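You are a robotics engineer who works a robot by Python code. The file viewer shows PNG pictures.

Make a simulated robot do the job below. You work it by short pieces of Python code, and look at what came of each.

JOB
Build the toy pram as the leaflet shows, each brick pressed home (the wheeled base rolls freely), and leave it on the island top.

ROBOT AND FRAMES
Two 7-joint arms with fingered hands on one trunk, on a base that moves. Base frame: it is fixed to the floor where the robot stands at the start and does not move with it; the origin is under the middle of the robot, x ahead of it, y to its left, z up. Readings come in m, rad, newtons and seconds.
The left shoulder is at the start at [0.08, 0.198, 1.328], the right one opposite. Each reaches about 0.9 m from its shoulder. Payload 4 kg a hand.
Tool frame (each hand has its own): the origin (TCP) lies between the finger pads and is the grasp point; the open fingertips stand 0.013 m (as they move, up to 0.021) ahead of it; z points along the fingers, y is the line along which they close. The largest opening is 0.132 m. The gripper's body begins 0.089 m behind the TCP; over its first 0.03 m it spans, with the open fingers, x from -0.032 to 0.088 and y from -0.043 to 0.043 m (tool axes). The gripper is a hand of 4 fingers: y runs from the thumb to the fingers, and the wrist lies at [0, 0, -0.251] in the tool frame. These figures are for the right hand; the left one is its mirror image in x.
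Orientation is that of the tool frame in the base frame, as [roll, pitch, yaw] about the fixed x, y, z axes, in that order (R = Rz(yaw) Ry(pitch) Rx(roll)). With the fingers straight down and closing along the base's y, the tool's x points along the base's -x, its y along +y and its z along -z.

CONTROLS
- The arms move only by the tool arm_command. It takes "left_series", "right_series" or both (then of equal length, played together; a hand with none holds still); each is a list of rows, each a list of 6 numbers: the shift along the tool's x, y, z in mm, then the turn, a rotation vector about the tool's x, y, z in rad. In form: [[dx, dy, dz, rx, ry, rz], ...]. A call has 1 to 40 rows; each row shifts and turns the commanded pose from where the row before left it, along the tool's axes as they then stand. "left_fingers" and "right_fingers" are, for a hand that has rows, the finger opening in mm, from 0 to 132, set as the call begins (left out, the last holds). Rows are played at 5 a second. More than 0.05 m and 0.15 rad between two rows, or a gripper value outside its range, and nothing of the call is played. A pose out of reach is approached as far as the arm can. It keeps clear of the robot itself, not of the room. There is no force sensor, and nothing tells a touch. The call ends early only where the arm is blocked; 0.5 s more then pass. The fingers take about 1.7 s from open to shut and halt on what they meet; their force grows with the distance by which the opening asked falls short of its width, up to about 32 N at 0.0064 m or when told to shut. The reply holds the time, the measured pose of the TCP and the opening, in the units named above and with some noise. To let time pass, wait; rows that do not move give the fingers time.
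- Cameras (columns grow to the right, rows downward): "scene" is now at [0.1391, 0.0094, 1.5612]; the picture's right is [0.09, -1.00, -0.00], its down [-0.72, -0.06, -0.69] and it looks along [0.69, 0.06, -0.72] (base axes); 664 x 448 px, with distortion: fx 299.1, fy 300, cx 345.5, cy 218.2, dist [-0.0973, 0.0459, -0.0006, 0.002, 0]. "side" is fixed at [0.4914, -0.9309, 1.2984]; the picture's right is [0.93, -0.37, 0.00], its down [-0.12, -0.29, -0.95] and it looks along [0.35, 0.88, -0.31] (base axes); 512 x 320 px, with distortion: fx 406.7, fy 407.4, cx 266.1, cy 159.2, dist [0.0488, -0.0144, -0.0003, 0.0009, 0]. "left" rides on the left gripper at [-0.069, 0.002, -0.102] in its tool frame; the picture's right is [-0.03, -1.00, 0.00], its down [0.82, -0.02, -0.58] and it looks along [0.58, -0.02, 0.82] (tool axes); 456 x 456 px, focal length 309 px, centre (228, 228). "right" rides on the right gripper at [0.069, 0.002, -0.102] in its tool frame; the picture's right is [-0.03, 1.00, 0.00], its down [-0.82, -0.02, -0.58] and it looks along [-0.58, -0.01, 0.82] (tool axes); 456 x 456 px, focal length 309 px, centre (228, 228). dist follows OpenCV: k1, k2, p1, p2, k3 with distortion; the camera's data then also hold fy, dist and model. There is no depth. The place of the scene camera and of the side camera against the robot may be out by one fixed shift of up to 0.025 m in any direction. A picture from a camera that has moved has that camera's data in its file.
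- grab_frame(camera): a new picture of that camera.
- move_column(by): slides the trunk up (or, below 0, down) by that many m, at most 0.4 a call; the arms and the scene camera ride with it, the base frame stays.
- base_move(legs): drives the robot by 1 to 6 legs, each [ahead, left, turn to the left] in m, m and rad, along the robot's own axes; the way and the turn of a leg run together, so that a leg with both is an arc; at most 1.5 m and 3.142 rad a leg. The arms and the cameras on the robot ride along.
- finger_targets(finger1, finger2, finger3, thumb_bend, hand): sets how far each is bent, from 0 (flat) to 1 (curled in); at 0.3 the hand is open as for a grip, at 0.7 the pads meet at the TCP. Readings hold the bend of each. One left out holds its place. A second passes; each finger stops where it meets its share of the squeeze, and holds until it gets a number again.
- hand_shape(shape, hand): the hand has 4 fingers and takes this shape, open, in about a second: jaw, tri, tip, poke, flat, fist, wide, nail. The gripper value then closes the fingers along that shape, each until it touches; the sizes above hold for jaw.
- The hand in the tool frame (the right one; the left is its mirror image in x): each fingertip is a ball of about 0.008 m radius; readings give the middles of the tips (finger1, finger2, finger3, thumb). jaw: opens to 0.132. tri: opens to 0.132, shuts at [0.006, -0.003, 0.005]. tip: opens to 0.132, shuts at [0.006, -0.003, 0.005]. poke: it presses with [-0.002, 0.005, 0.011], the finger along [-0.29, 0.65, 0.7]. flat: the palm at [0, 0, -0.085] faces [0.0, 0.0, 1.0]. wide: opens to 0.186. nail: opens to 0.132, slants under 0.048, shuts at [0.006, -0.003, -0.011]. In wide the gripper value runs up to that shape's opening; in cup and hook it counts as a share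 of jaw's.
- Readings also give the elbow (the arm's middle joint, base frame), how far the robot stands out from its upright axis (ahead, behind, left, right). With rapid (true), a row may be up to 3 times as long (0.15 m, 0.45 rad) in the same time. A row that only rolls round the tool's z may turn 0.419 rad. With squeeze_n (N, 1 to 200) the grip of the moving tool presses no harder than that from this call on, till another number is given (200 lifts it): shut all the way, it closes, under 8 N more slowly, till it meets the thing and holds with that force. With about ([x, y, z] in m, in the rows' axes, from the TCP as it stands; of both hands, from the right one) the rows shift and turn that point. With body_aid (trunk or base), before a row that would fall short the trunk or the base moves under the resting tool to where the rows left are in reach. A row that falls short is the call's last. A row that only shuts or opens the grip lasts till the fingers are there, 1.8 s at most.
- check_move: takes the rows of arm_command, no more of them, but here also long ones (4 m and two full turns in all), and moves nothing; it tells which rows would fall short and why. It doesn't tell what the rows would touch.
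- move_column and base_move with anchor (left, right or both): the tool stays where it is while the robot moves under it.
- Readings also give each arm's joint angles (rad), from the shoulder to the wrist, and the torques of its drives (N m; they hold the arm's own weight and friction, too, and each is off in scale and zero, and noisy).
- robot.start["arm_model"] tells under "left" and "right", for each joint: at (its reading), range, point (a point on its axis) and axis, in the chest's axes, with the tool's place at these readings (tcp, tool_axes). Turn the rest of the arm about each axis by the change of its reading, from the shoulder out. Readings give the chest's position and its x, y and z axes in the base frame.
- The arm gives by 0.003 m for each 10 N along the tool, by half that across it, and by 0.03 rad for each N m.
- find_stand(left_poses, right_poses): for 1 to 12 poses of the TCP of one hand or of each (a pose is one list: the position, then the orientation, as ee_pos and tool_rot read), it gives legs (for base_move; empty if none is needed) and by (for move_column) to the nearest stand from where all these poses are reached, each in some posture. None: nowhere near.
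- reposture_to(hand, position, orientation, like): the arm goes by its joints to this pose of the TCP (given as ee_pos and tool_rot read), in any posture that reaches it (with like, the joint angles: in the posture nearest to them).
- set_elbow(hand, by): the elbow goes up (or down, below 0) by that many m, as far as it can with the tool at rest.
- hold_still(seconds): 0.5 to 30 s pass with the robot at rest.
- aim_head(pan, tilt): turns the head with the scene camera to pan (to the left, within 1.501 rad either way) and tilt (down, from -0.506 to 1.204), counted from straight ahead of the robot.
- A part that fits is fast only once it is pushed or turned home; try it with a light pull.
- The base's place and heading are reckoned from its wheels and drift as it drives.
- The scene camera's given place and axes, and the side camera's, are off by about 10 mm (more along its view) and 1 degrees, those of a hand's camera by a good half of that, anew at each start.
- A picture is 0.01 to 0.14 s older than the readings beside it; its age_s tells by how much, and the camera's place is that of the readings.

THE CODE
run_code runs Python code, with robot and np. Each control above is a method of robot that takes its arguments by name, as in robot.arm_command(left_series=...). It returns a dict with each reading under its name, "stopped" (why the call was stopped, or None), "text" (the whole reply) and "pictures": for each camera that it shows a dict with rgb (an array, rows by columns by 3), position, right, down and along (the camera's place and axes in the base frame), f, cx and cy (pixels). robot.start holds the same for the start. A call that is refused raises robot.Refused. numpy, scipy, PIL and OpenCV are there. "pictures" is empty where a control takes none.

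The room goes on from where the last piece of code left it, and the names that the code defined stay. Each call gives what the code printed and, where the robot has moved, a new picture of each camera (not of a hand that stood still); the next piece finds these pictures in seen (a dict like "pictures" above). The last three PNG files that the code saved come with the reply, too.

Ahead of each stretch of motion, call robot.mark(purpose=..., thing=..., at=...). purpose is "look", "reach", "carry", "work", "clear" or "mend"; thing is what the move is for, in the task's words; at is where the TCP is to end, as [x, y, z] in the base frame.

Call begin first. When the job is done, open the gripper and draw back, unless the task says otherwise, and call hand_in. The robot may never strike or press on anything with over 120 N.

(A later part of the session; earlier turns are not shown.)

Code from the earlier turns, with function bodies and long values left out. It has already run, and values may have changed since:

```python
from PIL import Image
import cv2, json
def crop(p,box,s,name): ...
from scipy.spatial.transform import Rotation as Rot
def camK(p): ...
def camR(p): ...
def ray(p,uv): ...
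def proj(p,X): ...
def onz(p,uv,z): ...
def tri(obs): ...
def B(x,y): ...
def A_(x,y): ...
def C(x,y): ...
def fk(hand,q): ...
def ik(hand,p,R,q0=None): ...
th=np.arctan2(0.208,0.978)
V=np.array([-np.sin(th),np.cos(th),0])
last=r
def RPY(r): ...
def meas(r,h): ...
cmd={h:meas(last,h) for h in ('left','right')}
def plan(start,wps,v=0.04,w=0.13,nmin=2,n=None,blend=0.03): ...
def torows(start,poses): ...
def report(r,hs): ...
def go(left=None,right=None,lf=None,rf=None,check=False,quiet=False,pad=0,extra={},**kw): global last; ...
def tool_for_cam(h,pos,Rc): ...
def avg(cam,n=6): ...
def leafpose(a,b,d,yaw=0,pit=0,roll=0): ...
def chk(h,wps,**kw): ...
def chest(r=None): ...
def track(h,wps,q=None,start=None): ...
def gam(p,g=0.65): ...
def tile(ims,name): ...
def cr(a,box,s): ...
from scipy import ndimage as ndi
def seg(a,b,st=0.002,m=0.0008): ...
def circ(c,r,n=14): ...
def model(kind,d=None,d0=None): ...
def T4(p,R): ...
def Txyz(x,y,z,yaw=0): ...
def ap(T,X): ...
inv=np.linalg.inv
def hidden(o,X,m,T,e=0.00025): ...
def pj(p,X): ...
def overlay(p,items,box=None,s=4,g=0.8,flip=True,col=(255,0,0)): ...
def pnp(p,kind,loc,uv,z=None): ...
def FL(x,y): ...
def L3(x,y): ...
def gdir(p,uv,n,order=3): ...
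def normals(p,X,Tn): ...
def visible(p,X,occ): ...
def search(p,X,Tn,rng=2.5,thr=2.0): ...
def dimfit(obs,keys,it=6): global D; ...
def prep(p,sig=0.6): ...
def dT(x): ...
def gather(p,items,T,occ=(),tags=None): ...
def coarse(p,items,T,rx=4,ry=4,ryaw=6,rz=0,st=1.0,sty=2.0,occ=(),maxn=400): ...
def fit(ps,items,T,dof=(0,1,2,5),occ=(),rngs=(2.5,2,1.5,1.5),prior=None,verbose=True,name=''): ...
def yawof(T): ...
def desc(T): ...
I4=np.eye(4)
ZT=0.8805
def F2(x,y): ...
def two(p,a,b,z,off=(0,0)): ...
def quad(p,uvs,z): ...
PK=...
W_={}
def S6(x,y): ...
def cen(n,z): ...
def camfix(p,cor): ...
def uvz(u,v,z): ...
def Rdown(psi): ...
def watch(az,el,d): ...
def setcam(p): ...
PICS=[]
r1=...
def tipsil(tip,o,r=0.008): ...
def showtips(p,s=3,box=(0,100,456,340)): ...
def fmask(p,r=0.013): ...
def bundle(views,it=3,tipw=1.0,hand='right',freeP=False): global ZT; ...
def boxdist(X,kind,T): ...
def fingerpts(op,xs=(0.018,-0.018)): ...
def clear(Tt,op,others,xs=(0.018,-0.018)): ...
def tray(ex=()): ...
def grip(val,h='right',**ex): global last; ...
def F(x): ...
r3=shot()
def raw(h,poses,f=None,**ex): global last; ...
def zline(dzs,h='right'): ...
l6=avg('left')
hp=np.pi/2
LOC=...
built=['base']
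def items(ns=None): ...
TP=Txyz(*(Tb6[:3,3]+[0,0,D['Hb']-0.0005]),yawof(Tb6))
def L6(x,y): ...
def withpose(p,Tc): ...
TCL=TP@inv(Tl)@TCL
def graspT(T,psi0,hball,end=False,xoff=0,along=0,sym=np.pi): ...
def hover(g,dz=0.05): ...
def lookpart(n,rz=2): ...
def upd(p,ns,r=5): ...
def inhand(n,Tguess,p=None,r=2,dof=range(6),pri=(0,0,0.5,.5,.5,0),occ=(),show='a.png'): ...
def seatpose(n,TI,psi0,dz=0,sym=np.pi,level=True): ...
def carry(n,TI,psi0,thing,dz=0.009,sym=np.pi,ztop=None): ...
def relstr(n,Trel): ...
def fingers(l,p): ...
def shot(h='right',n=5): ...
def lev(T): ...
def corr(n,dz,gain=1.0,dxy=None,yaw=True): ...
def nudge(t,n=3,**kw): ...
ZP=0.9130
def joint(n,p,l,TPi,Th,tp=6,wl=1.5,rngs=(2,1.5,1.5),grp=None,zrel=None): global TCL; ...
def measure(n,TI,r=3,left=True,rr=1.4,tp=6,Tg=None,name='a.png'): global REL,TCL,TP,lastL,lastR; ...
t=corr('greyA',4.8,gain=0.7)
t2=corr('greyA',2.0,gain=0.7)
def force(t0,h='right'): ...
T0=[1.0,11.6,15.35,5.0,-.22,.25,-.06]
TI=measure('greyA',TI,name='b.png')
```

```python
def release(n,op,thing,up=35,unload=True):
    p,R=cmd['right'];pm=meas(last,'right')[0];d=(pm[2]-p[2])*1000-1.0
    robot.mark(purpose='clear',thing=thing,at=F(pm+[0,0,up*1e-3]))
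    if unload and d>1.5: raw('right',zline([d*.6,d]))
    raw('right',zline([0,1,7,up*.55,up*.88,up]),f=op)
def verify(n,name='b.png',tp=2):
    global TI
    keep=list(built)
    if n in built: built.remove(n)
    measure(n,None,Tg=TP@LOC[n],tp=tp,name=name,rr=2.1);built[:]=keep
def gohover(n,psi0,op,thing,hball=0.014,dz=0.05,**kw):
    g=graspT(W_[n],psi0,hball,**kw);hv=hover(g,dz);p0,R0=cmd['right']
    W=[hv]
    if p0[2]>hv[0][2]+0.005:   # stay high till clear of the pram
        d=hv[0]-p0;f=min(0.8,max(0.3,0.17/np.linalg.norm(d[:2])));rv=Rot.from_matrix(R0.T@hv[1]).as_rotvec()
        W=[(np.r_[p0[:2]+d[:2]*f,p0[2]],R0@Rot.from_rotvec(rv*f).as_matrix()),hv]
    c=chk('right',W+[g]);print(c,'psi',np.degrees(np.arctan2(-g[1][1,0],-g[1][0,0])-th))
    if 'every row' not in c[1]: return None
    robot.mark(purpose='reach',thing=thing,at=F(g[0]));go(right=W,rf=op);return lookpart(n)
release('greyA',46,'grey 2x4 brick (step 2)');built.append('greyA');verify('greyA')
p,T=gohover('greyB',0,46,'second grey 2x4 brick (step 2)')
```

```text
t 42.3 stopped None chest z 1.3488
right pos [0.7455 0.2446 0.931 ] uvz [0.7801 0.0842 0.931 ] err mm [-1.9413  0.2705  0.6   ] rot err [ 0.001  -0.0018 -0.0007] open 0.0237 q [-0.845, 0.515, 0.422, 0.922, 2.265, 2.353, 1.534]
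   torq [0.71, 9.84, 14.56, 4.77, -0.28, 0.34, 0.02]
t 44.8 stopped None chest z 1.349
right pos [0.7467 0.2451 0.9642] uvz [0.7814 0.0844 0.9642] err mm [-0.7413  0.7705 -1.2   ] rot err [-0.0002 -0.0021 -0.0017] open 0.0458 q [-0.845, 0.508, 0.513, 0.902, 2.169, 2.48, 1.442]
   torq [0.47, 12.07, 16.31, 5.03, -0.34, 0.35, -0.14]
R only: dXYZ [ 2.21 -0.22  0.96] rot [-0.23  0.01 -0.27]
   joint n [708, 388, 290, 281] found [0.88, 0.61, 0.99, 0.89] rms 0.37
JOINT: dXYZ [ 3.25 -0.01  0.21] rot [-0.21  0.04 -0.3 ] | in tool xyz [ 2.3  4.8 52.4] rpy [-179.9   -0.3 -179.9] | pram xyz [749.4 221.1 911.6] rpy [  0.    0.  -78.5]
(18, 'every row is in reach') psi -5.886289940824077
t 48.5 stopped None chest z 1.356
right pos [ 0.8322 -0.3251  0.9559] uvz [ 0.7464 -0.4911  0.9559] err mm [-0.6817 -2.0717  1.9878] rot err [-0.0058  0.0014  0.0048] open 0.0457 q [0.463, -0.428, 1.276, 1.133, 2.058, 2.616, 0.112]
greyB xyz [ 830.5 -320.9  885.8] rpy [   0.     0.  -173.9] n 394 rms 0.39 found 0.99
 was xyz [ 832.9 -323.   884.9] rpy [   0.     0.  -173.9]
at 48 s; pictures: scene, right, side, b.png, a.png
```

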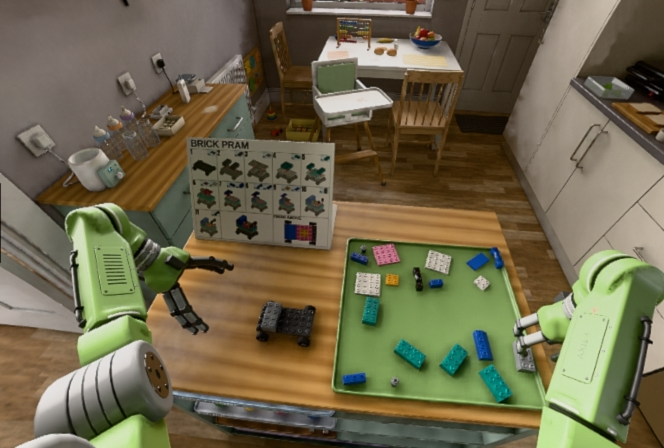

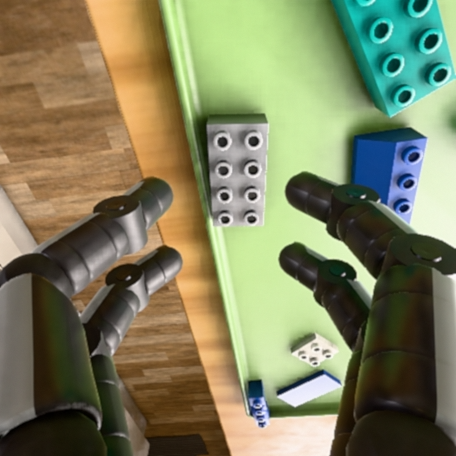

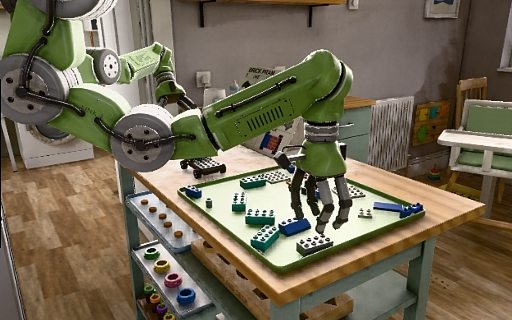

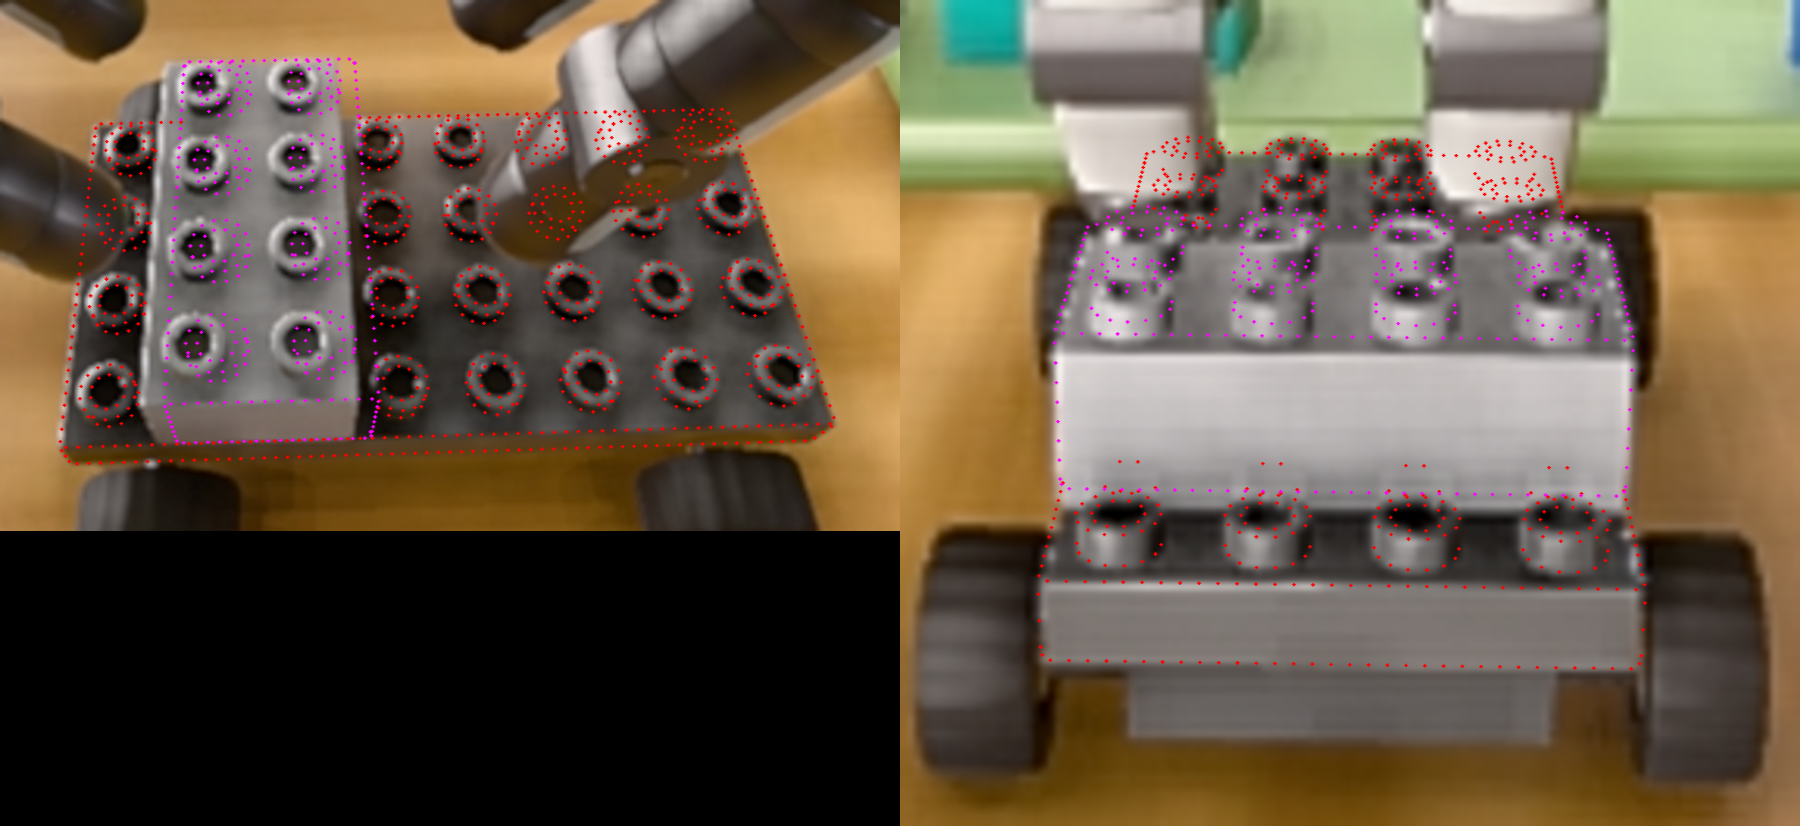

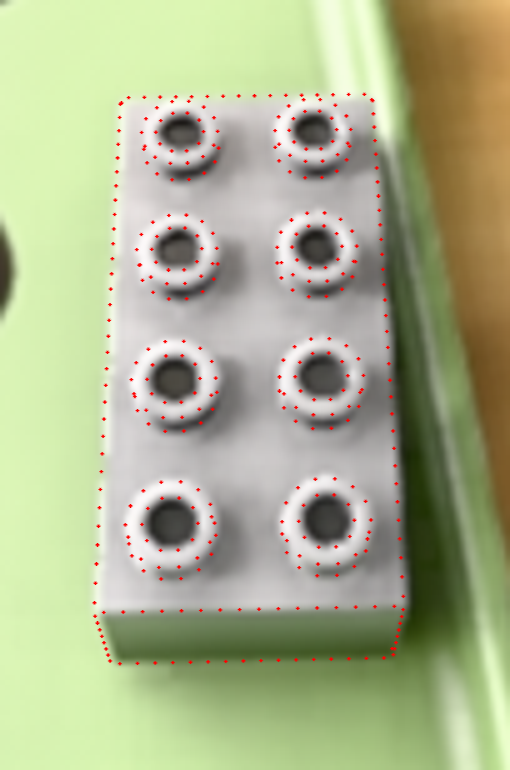

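```python
T[2,3]=ZT;W_['greyB']=T;pB=p
upd(pB,['barch','tile','w22'],4)
def marks(p,Xs,box,s,cols=None):
    im=np.array(cr(gam(p,.9),box,s))
    for k,X in enumerate(Xs):
        for u,v in pj(p,X): cv2.circle(im,(int((u+.5-box[0])*s),int((v+.5-box[1])*s)),2,[(255,0,0),(0,0,255),(255,0,255),(0,0,0)][k%4],-1)
    return Image.fromarray(im[::-1,::-1])
pA=[q for q in PICS if abs(q['t']-32.2)<.2][0]
def prof(p,u,vs,z):
    q=pj(p,np.array([uvz(u,v,z) for v in vs]));return np.stack([ndi.map_coordinates(p['rgb'][...,c],[q[:,1],q[:,0]],order=1) for c in range(3)],1)
vs=np.arange(-0.09,-0.035,0.001)
for nm,q,u in (('r1',r1,0.82),('r3',r3,0.82),('pA',pA,0.72),('l6',l6,0.84)):
    c=prof(q,u,vs,ZT+.008);print(nm,'cam v,z',np.round([q['position']@V,q['position'][2]],3));print(' G-R',' '.join('%d'%x for x in c[:,1]-c[:,0]));print(' G  ',' '.join('%d'%x for x in c[:,1]))
cr(gam(l6,.8),(100,195,200,245),10).rotate(180).save('a.png')
cr(gam(pB,1.2),(130,0,300,260),4).rotate(180).save('b.png')
```

```text
barch xyz [1104.6 -271.   884.9] rpy [ 0.   0.  12.6] n 80 rms 0.41 found 0.99
   was xyz [1104.  -267.1  884.9] rpy [ 0.   0.  15.1]
tile xyz [1080.1 -219.2  884.9] rpy [  0.    0.  140.5] n 147 rms 0.31 found 0.93
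   was xyz [1078.4 -219.2  884.9] rpy [  0.    0.  140.5]
w22 xyz [1009.6 -229.9  884.9] rpy [   0.     0.  -124.8] n 229 rms 0.53 found 0.91
   was xyz [1008.3 -229.9  884.9] rpy [   0.     0.  -125.1]
r1 cam v,z [-0.359  1.082]
 G-R 24 24 24 24 24 24 24 23 23 23 23 22 22 21 21 21 21 22 22 23 23 24 25 25 25 25 24 21 16 9 0 -12 -22 -32 -37 -42 -43 -45 -45 -46 -46 -46 -46 -46 -46 -46 -46 -46 -46 -45 -45 -45 -45 -45 -44
 G   118 117 115 115 113 112 109 105 101 98 96 95 94 92 91 90 89 88 89 91 96 99 102 106 110 117 124 129 134 136 130 120 110 101 98 96 96 96 97 97 96 96 96 97 97 97 97 97 97 97 98 98 98 98 98
r3 cam v,z [-0.351  1.025]
 G-R 24 24 24 24 24 24 24 23 23 23 23 23 22 22 22 22 22 22 22 22 22 23 23 24 24 24 24 24 24 24 22 20 15 9 0 -10 -21 -30 -36 -42 -44 -46 -46 -46 -45 -45 -45 -46 -46 -45 -45 -45 -46 -46 -46
 G   119 121 121 121 117 112 107 103 101 100 99 98 98 97 96 94 93 92 92 93 94 96 99 101 103 106 108 111 115 120 126 132 139 146 144 141 130 119 114 110 110 111 111 112 112 113 113 113 114 114 113 112 110 109 109
pA cam v,z [-0.05   1.061]
 G-R -2 -3 -3 0 3 6 7 8 8 8 12 18 24 25 25 25 24 23 22 21 20 18 22 30 34 26 22 19 -29 -53 -56 -58 -59 -61 -63 -64 -65 -66 -66 -67 -67 -67 -66 -66 -66 -66 -66 -66 -67 -66 -66 -67 -66 -66 -66
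 G   161 163 167 165 132 119 113 102 89 81 76 89 102 105 107 110 109 102 93 81 73 64 110 176 211 251 254 241 148 133 140 146 150 156 161 165 168 167 168 171 172 171 171 170 170 171 171 170 169 168 166 163 161 159 160
l6 cam v,z [0.331 1.04 ]
 G-R 40 40 40 40 40 40 40 39 39 39 37 36 35 33 32 30 28 25 24 22 21 19 18 17 17 16 16 16 16 16 17 17 17 18 18 19 20 21 21 22 22 22 21 21 20 18 14 11 7 1 -5 -12 -19 -26 -33
 G   146 146 146 146 146 147 148 149 150 152 153 155 156 158 164 171 178 185 195 206 218 229 231 228 224 220 219 219 218 218 213 207 201 195 189 183 177 171 165 159 152 149 148 148 148 141 132 124 117 115 113 111 119 129 139
at 48 s; pictures: a.png, b.png
```

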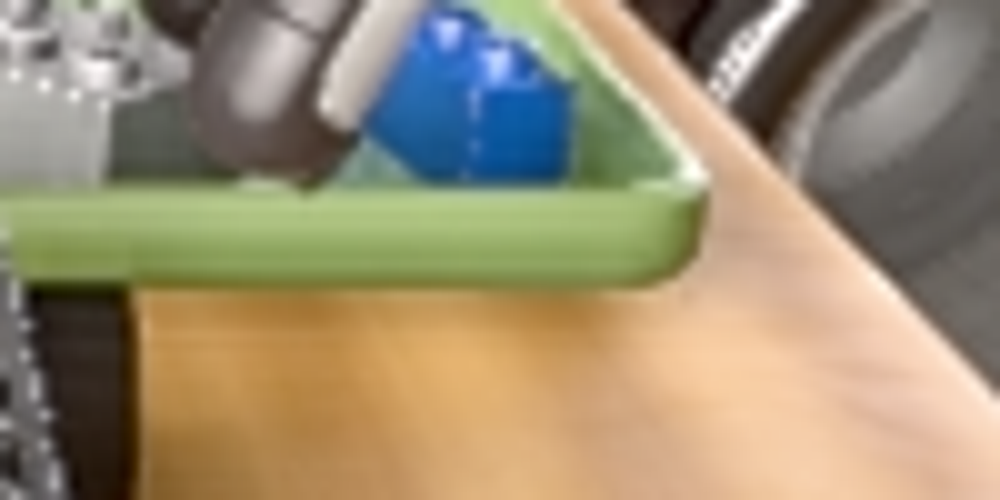

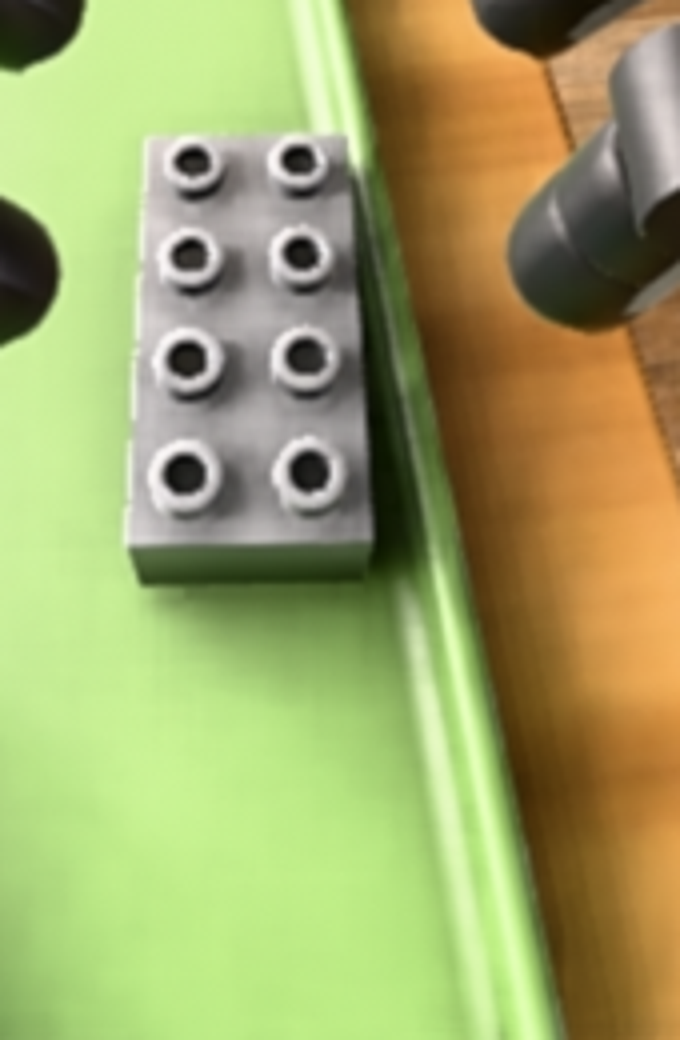

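```python
def pickup(n,g,op,close,via=0.025,tp=(0,0,.5,.5,.5,0),**ex):
    global TI
    print('clear',clear(T4(*g),op*1e-3,tray([n])))
    W=[(g[0]+[0,0,via],g[1]),g];c=chk('right',W,v=0.02,blend=0.008)
    if 'every row' not in c[1]: print(c);return False
    go(right=W,rf=op,v=0.02,blend=0.008)
    if close is None: return True
    grip(close,**ex);p,TI=inhand(n,W_[n],pri=tp);return True
g=graspT(W_['greyB'],hp,0.014,end=True,xoff=-0.018)
robot.mark(purpose='reach',thing='second grey 2x4 brick (step 2)',at=F(g[0]))
pickup('greyB',g,80,44,via=0.03)
```

```text
clear [(37.2, 'tealD'), (65.4, 'slope'), (114.1, 'w22')]
t 52.1 stopped None chest z 1.356
right pos [ 0.8319 -0.3392  0.9053] uvz [ 0.7431 -0.5048  0.9053] err mm [-0.5329 -0.363   1.3878] rot err [-0.0014  0.0035 -0.0005] open 0.0795 q [0.501, -0.485, 1.349, 0.929, 2.332, 2.25, -1.22]
t 53.6 stopped None chest z 1.356
right pos [ 0.8316 -0.3388  0.9058] uvz [ 0.7429 -0.5044  0.9058] err mm [-0.8329  0.037   1.8878] rot err [-0.0014  0.0035 -0.0005] open 0.0447 q [0.501, -0.485, 1.349, 0.929, 2.33, 2.251, -1.22]
[[0.0175, 0.028, 0.005], [-0.0184, 0.0355, 0.0056], [-0.0178, -0.0355, 0.0054], [0.0178, -0.0292, 0.0053]] [0.58, 0.54, 0.54, 0.57]
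held greyB xyz [ 830.2 -319.6  884.5] rpy [  -0.3   -0.1 -173.7] n 343 rms 0.48 found 0.96
  in tool xyz [-19.2  -0.7  21.2] rpy [179.7  -0.1  89.8]
at 54 s; pictures: scene, right, side, a.png
```

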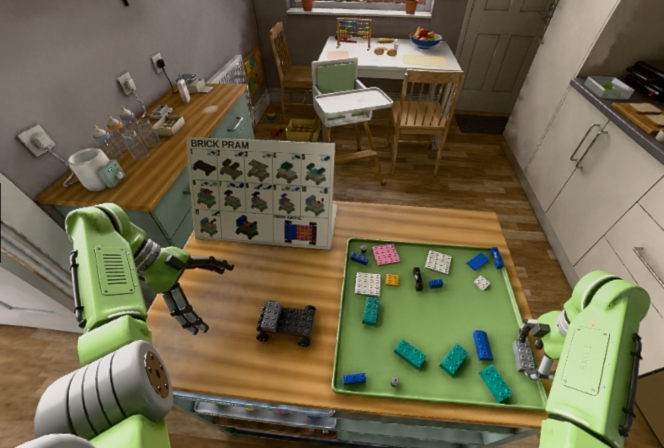

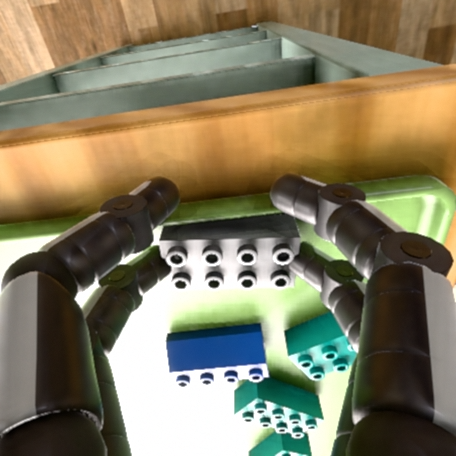

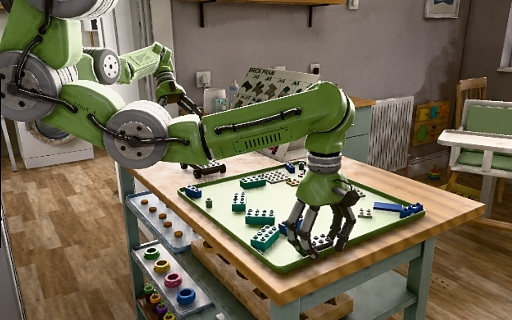

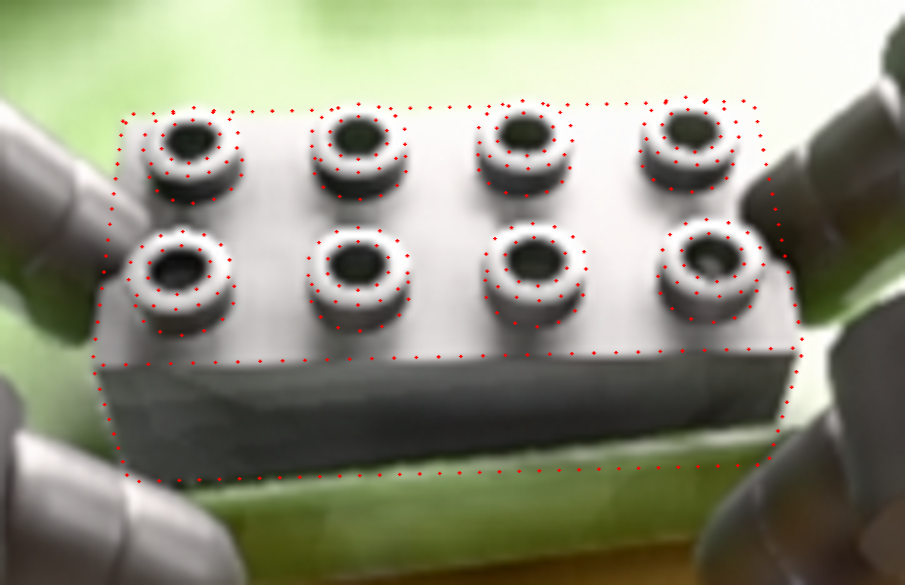

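```python
def findpram(p,its,oc=(),r=3,rx=12):
    T=lev(TP);T[2,3]=ZP;T=coarse(p,its,T,rx,r,2,0,1.0,1,oc,maxn=300);T=coarse(p,its,T,1,1,0.5,1.2,.6,.5,oc,maxn=300)
    return fit(p,its,T,occ=oc,verbose=False,prior=(0,0,1.5,0,0,0))
def measure(n,TI,r=3,left=True,rr=1.4,tp=6,seated=False,name='a.png',rx=12,ry=2):
    global TP,TCL,REL,lastL,lastR
    p=shot();fmask(p);k=[(PK[n],I4)]
    if seated:
        T=findpram(p,items()+[(PK[n],LOC[n])],r=r,rx=rx);Tg=T@LOC[n]@Txyz(0,0,0.001)
    else: Tg=p['tool']@TI
    if tp>=6: Tg=lev(Tg)
    Tg=coarse(p,k,Tg,rr,rr,0 if PK[n]=='cyl' else ry,2.1 if seated else 1.4,.7,1)
    Th=fit(p,k,Tg,dof=[d for d in range(6) if not(PK[n]=='cyl' and d>=3)],prior=(0,0,.5,tp,tp,0),verbose=False)
    oc=[(PK[n],Th)];T=fit(p,items(),T,occ=oc,verbose=False,prior=(0,0,1.5,0,0,0)) if seated else findpram(p,items(),oc,r,rx)
    print('R only:',relstr(n,inv(T)@Th));l=None
    if left:
        l=withpose(avg('left'),TCL);fingers(l,p);T2=coarse(l,items(),T,0,4,0,4,.8,1,oc,maxn=300);TCL=T@inv(T2)@TCL;withpose(l,TCL)
    TP,Th=joint(n,p,l,T,Th,tp)
    TI=inv(p['tool'])@Th;REL=inv(TP)@Th;print('JOINT:',relstr(n,REL),'| in tool',desc(TI),'| pram',desc(TP))
    al=[(k_,TP@L) for k_,L in items()]+[(PK[n],Th)];tile([overlay(q,al,s=None) for q in (p,l) if q is not None],name);lastR=p;lastL=l
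    return TI
def verify(n,name='b.png',tp=2,**kw):
    keep=list(built)
    if n in built: built.remove(n)
    try: measure(n,None,seated=True,tp=tp,name=name,**kw)
    finally: built[:]=keep
if carry('greyB',TI,hp,'second grey 2x4 brick (step 2)',dz=0.008):
    T0=list(last['right_joint torques']);TI=measure('greyB',TI,tp=1)
```

```text
t 58.7 stopped None chest z 1.3504
right pos [0.7558 0.1704 0.9388] uvz [0.7747 0.0094 0.9388] err mm [-3.0394 -0.3933 -2.0341] rot err [-0.0036 -0.0023  0.0006] open 0.045 q [-0.752, 0.173, 0.801, 0.948, 2.162, 2.485, -0.223]
R only: dXYZ [ 0.61 -2.5   6.1 ] rot [ 0.14 -0.01  0.07]
   joint n [655, 323, 484, 180] found [0.79, 0.99, 0.98, 0.96] rms 0.35
JOINT: dXYZ [ 0.95 -2.6   6.47] rot [-0.01 -0.05  0.19] | in tool xyz [-18.6  -0.6  20.1] rpy [179.8   0.1  89.5] | pram xyz [748.7 221.5 912.2] rpy [  0.    0.  -78.4]
at 59 s; pictures: scene, right, side, a.png
```

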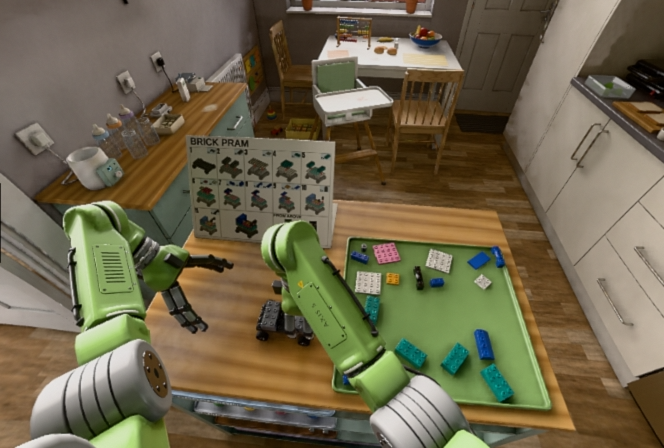

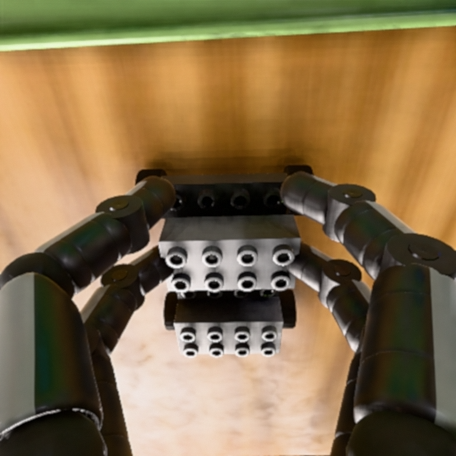

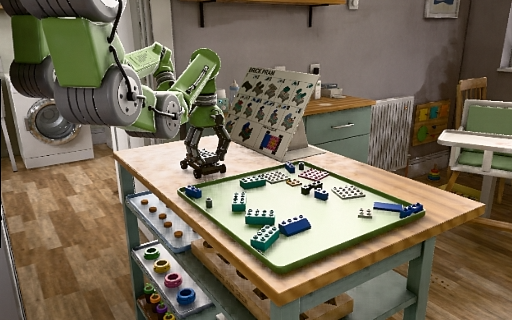

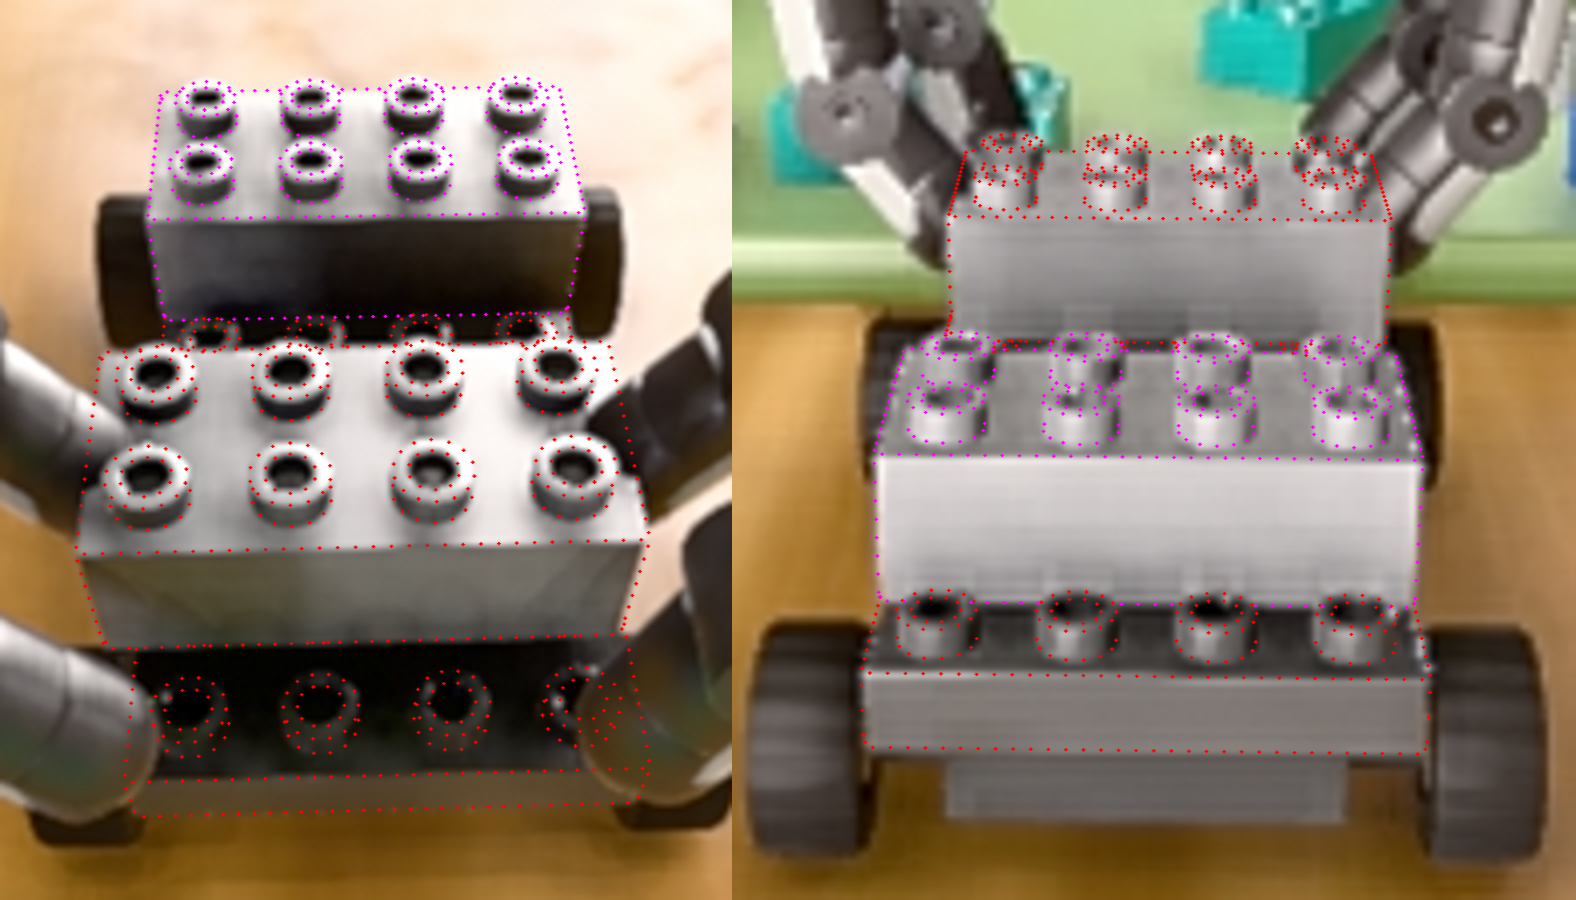

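```python
def align(n,dz=4.8,gain=0.85,**kw):
    global TI
    t=corr(n,dz,gain);raw('right',plan(cmd['right'],[t],n=2));TI=measure(n,TI,rx=3,**kw)
align('greyB',tp=1)
```

```text
t 59.4 stopped None chest z 1.3504
right pos [0.759  0.1723 0.9392] uvz [0.7782 0.0106 0.9392] err mm [-1.7949  0.2818  0.0312] rot err [-0.0017 -0.002   0.0034] open 0.045 q [-0.75, 0.187, 0.787, 0.942, 2.173, 2.473, -0.216]
   torq [0.54, 9.81, 16.07, 5.1, -0.25, 0.15, -0.06]
R only: dXYZ [-0.83  0.4   5.35] rot [0.09 0.19 0.09]
   joint n [647, 321, 468, 178] found [0.81, 0.99, 1.0, 0.98] rms 0.35
JOINT: dXYZ [-0.45  0.37  5.77] rot [0.16 0.19 0.03] | in tool xyz [-18.7  -0.6  20.1] rpy [179.7  -0.1  89.6] | pram xyz [749.2 221.5 913.3] rpy [  0.    0.  -78.3]
at 59 s; pictures: scene, side, a.png
```

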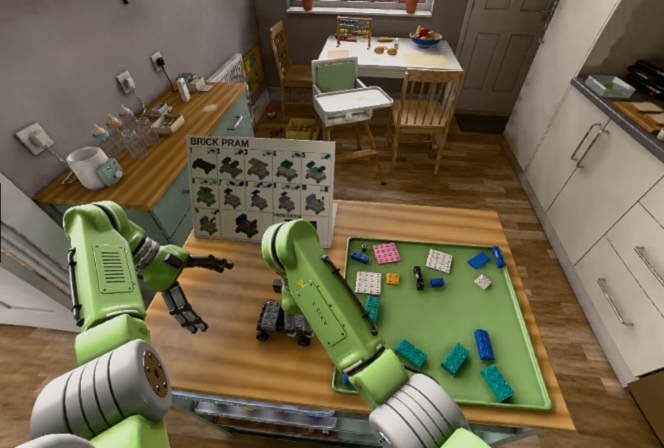

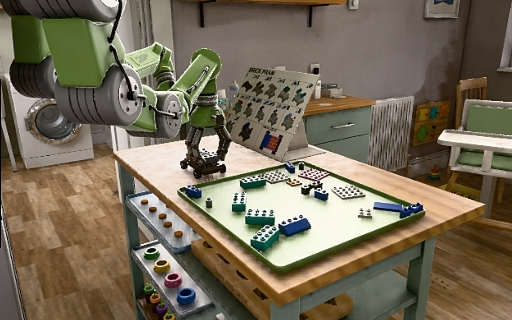

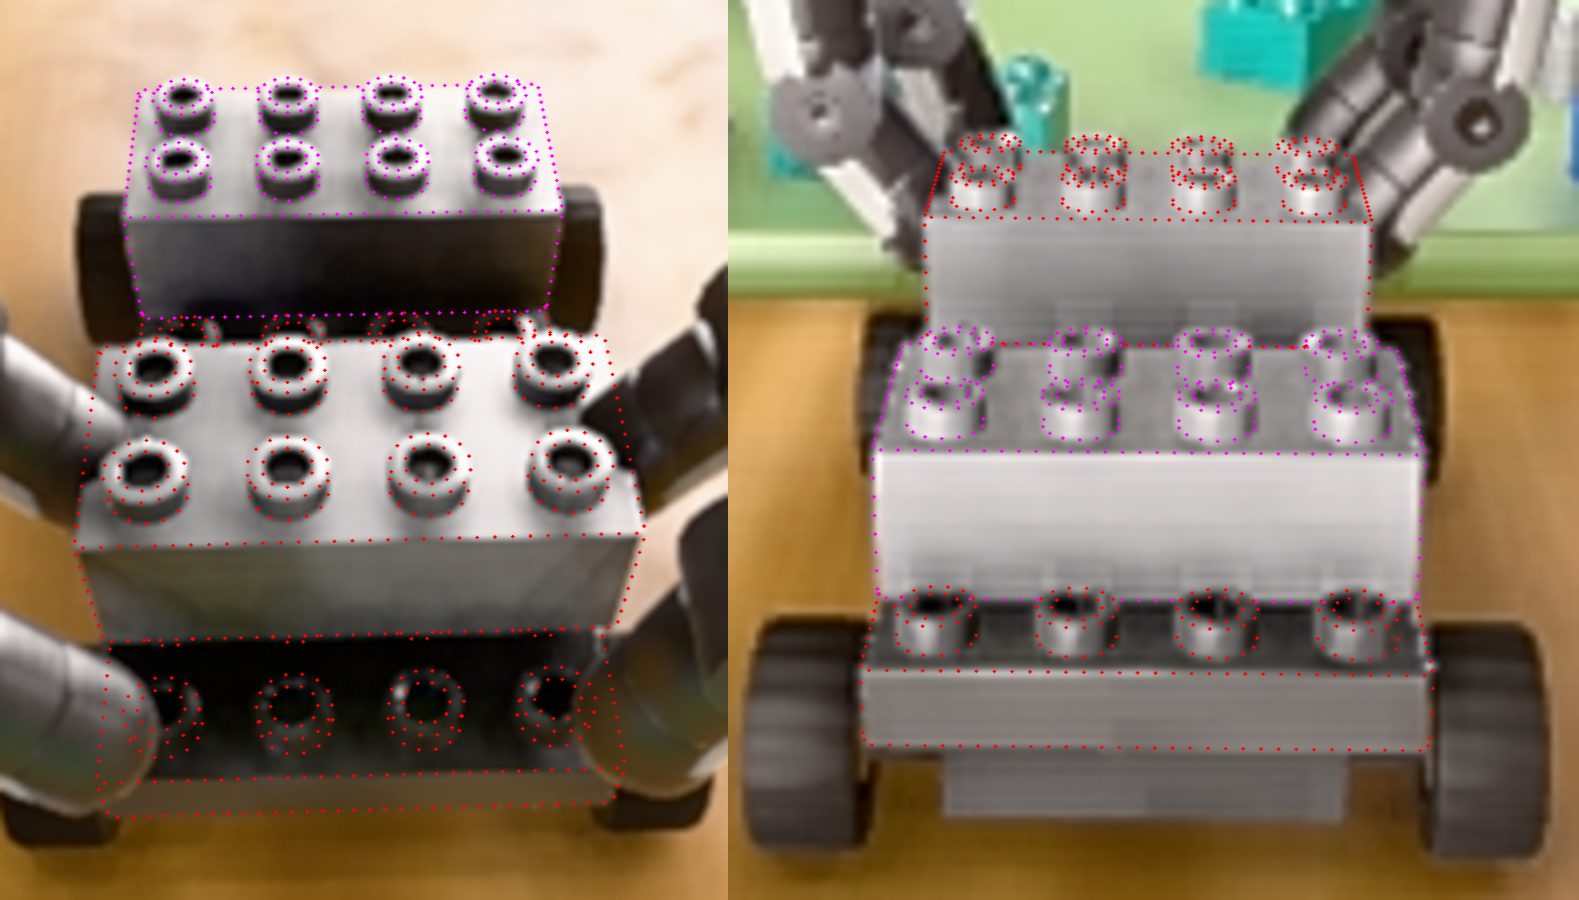

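```python
def press(n,thing,depth=11,gain=0.5,**kw):
    global TI
    robot.mark(purpose='work',thing=thing,at=F(corr(n,0)[0]));T0=list(last['right_joint torques'])
    dzs=[4,2,0]+list(np.linspace(0,-depth,int(np.ceil(depth/3))+1)[1:])
    raw('right',[corr(n,d,gain) for d in dzs]);print('F',force(T0),last['right_fingertips']);TI=measure(n,TI,rx=5,name='b.png',**kw)
press('greyB','second grey 2x4 brick (step 2)',tp=1)
```

```text
t 61.2 stopped None chest z 1.3499
right pos [0.7587 0.1738 0.9304] uvz [0.7783 0.0122 0.9304] err mm [-1.9542  2.039   8.006 ] rot err [ 0.0152 -0.0047  0.0055] open 0.0446 q [-0.745, 0.194, 0.749, 0.967, 2.218, 2.428, -0.185]
   torq [1.3, 3.05, 5.84, 1.44, -1.19, -0.48, -0.04]
F 16.70115785954858 [[0.0183, 0.0309, 0.0053], [-0.0181, 0.0341, 0.0046], [-0.0175, -0.0323, 0.0046], [0.0187, -0.0308, 0.0054]]
R only: dXYZ [-0.57 -0.08  0.86] rot [ 0.83  1.37 -0.03]
   joint n [667, 317, 468, 152] found [0.84, 0.9, 0.99, 0.99] rms 0.37
JOINT: dXYZ [-0.33 -0.07  1.07] rot [0.75 1.17 0.13] | in tool xyz [-18.9   0.   18.5] rpy [179.6  -0.3  89.5] | pram xyz [748.6 223.6 911.1] rpy [  0.    0.  -78.2]
at 61 s; pictures: scene, right, side, b.png
```

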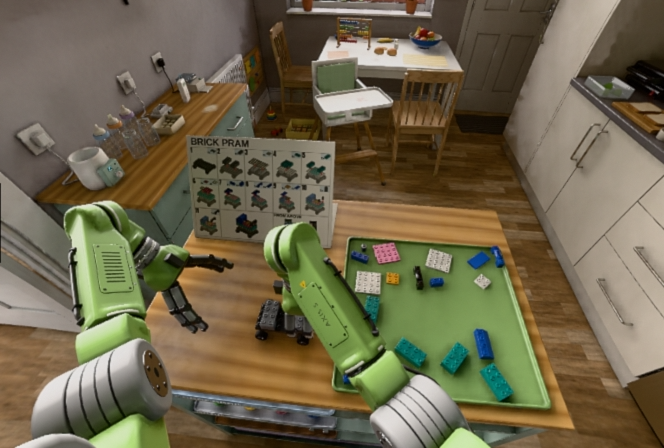

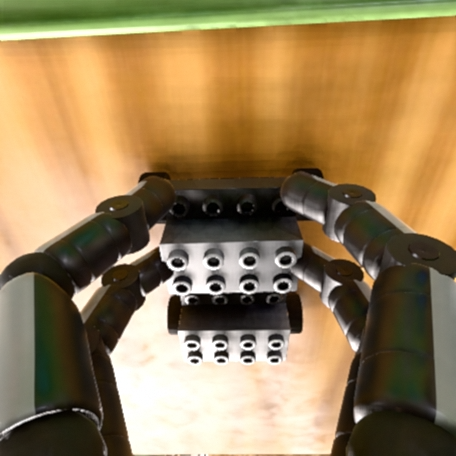

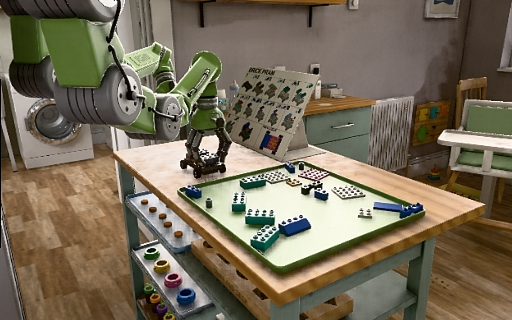

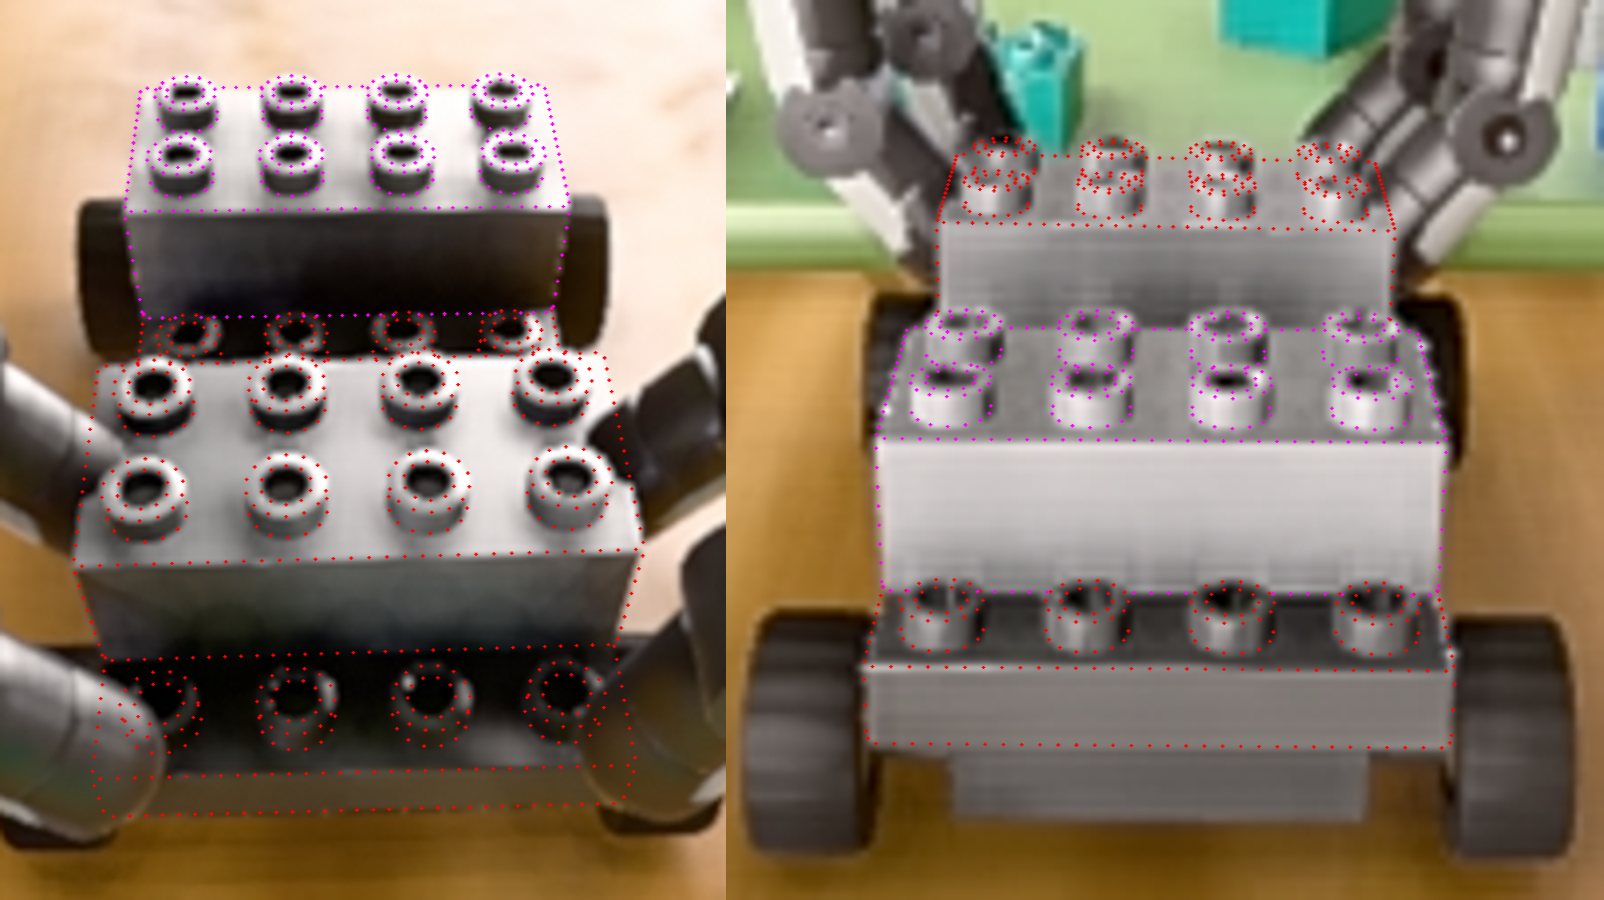

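```python
def more(n,d,**kw):
    global TI
    raw('right',zline(list(np.linspace(0,-d,int(np.ceil(d/2.5))+1)[1:])));print('F',force(T0),last['right_fingertips']);TI=measure(n,TI,rx=5,name='b.png',**kw)
more('greyB',5,tp=1)
```

```text
t 62.1 stopped None chest z 1.3503
right pos [0.7602 0.174  0.9283] uvz [0.7798 0.0121 0.9283] err mm [-0.4542  2.239  10.906 ] rot err [ 0.0191 -0.0039  0.0045] open 0.0455 q [-0.742, 0.199, 0.737, 0.969, 2.232, 2.416, -0.178]
   torq [1.89, 1.61, 2.35, -0.14, -1.56, -0.8, -0.1]
F 21.08236799922912 [[0.0183, 0.0309, 0.0053], [-0.0181, 0.0341, 0.0046], [-0.0175, -0.0323, 0.0046], [0.0187, -0.0308, 0.0054]]
R only: dXYZ [-0.86 -0.04 -0.28] rot [ 0.28  0.75 -0.21]
   joint n [672, 312, 468, 152] found [0.85, 0.89, 0.99, 0.98] rms 0.36
JOINT: dXYZ [-0.1  -0.06  0.31] rot [ 0.26  0.44 -0.07] | in tool xyz [-18.6   0.4  17.6] rpy [-179.4    0.2   89.8] | pram xyz [749.8 223.7 910.7] rpy [  0.    0.  -78.3]
at 62 s; pictures: scene, side, b.png
```

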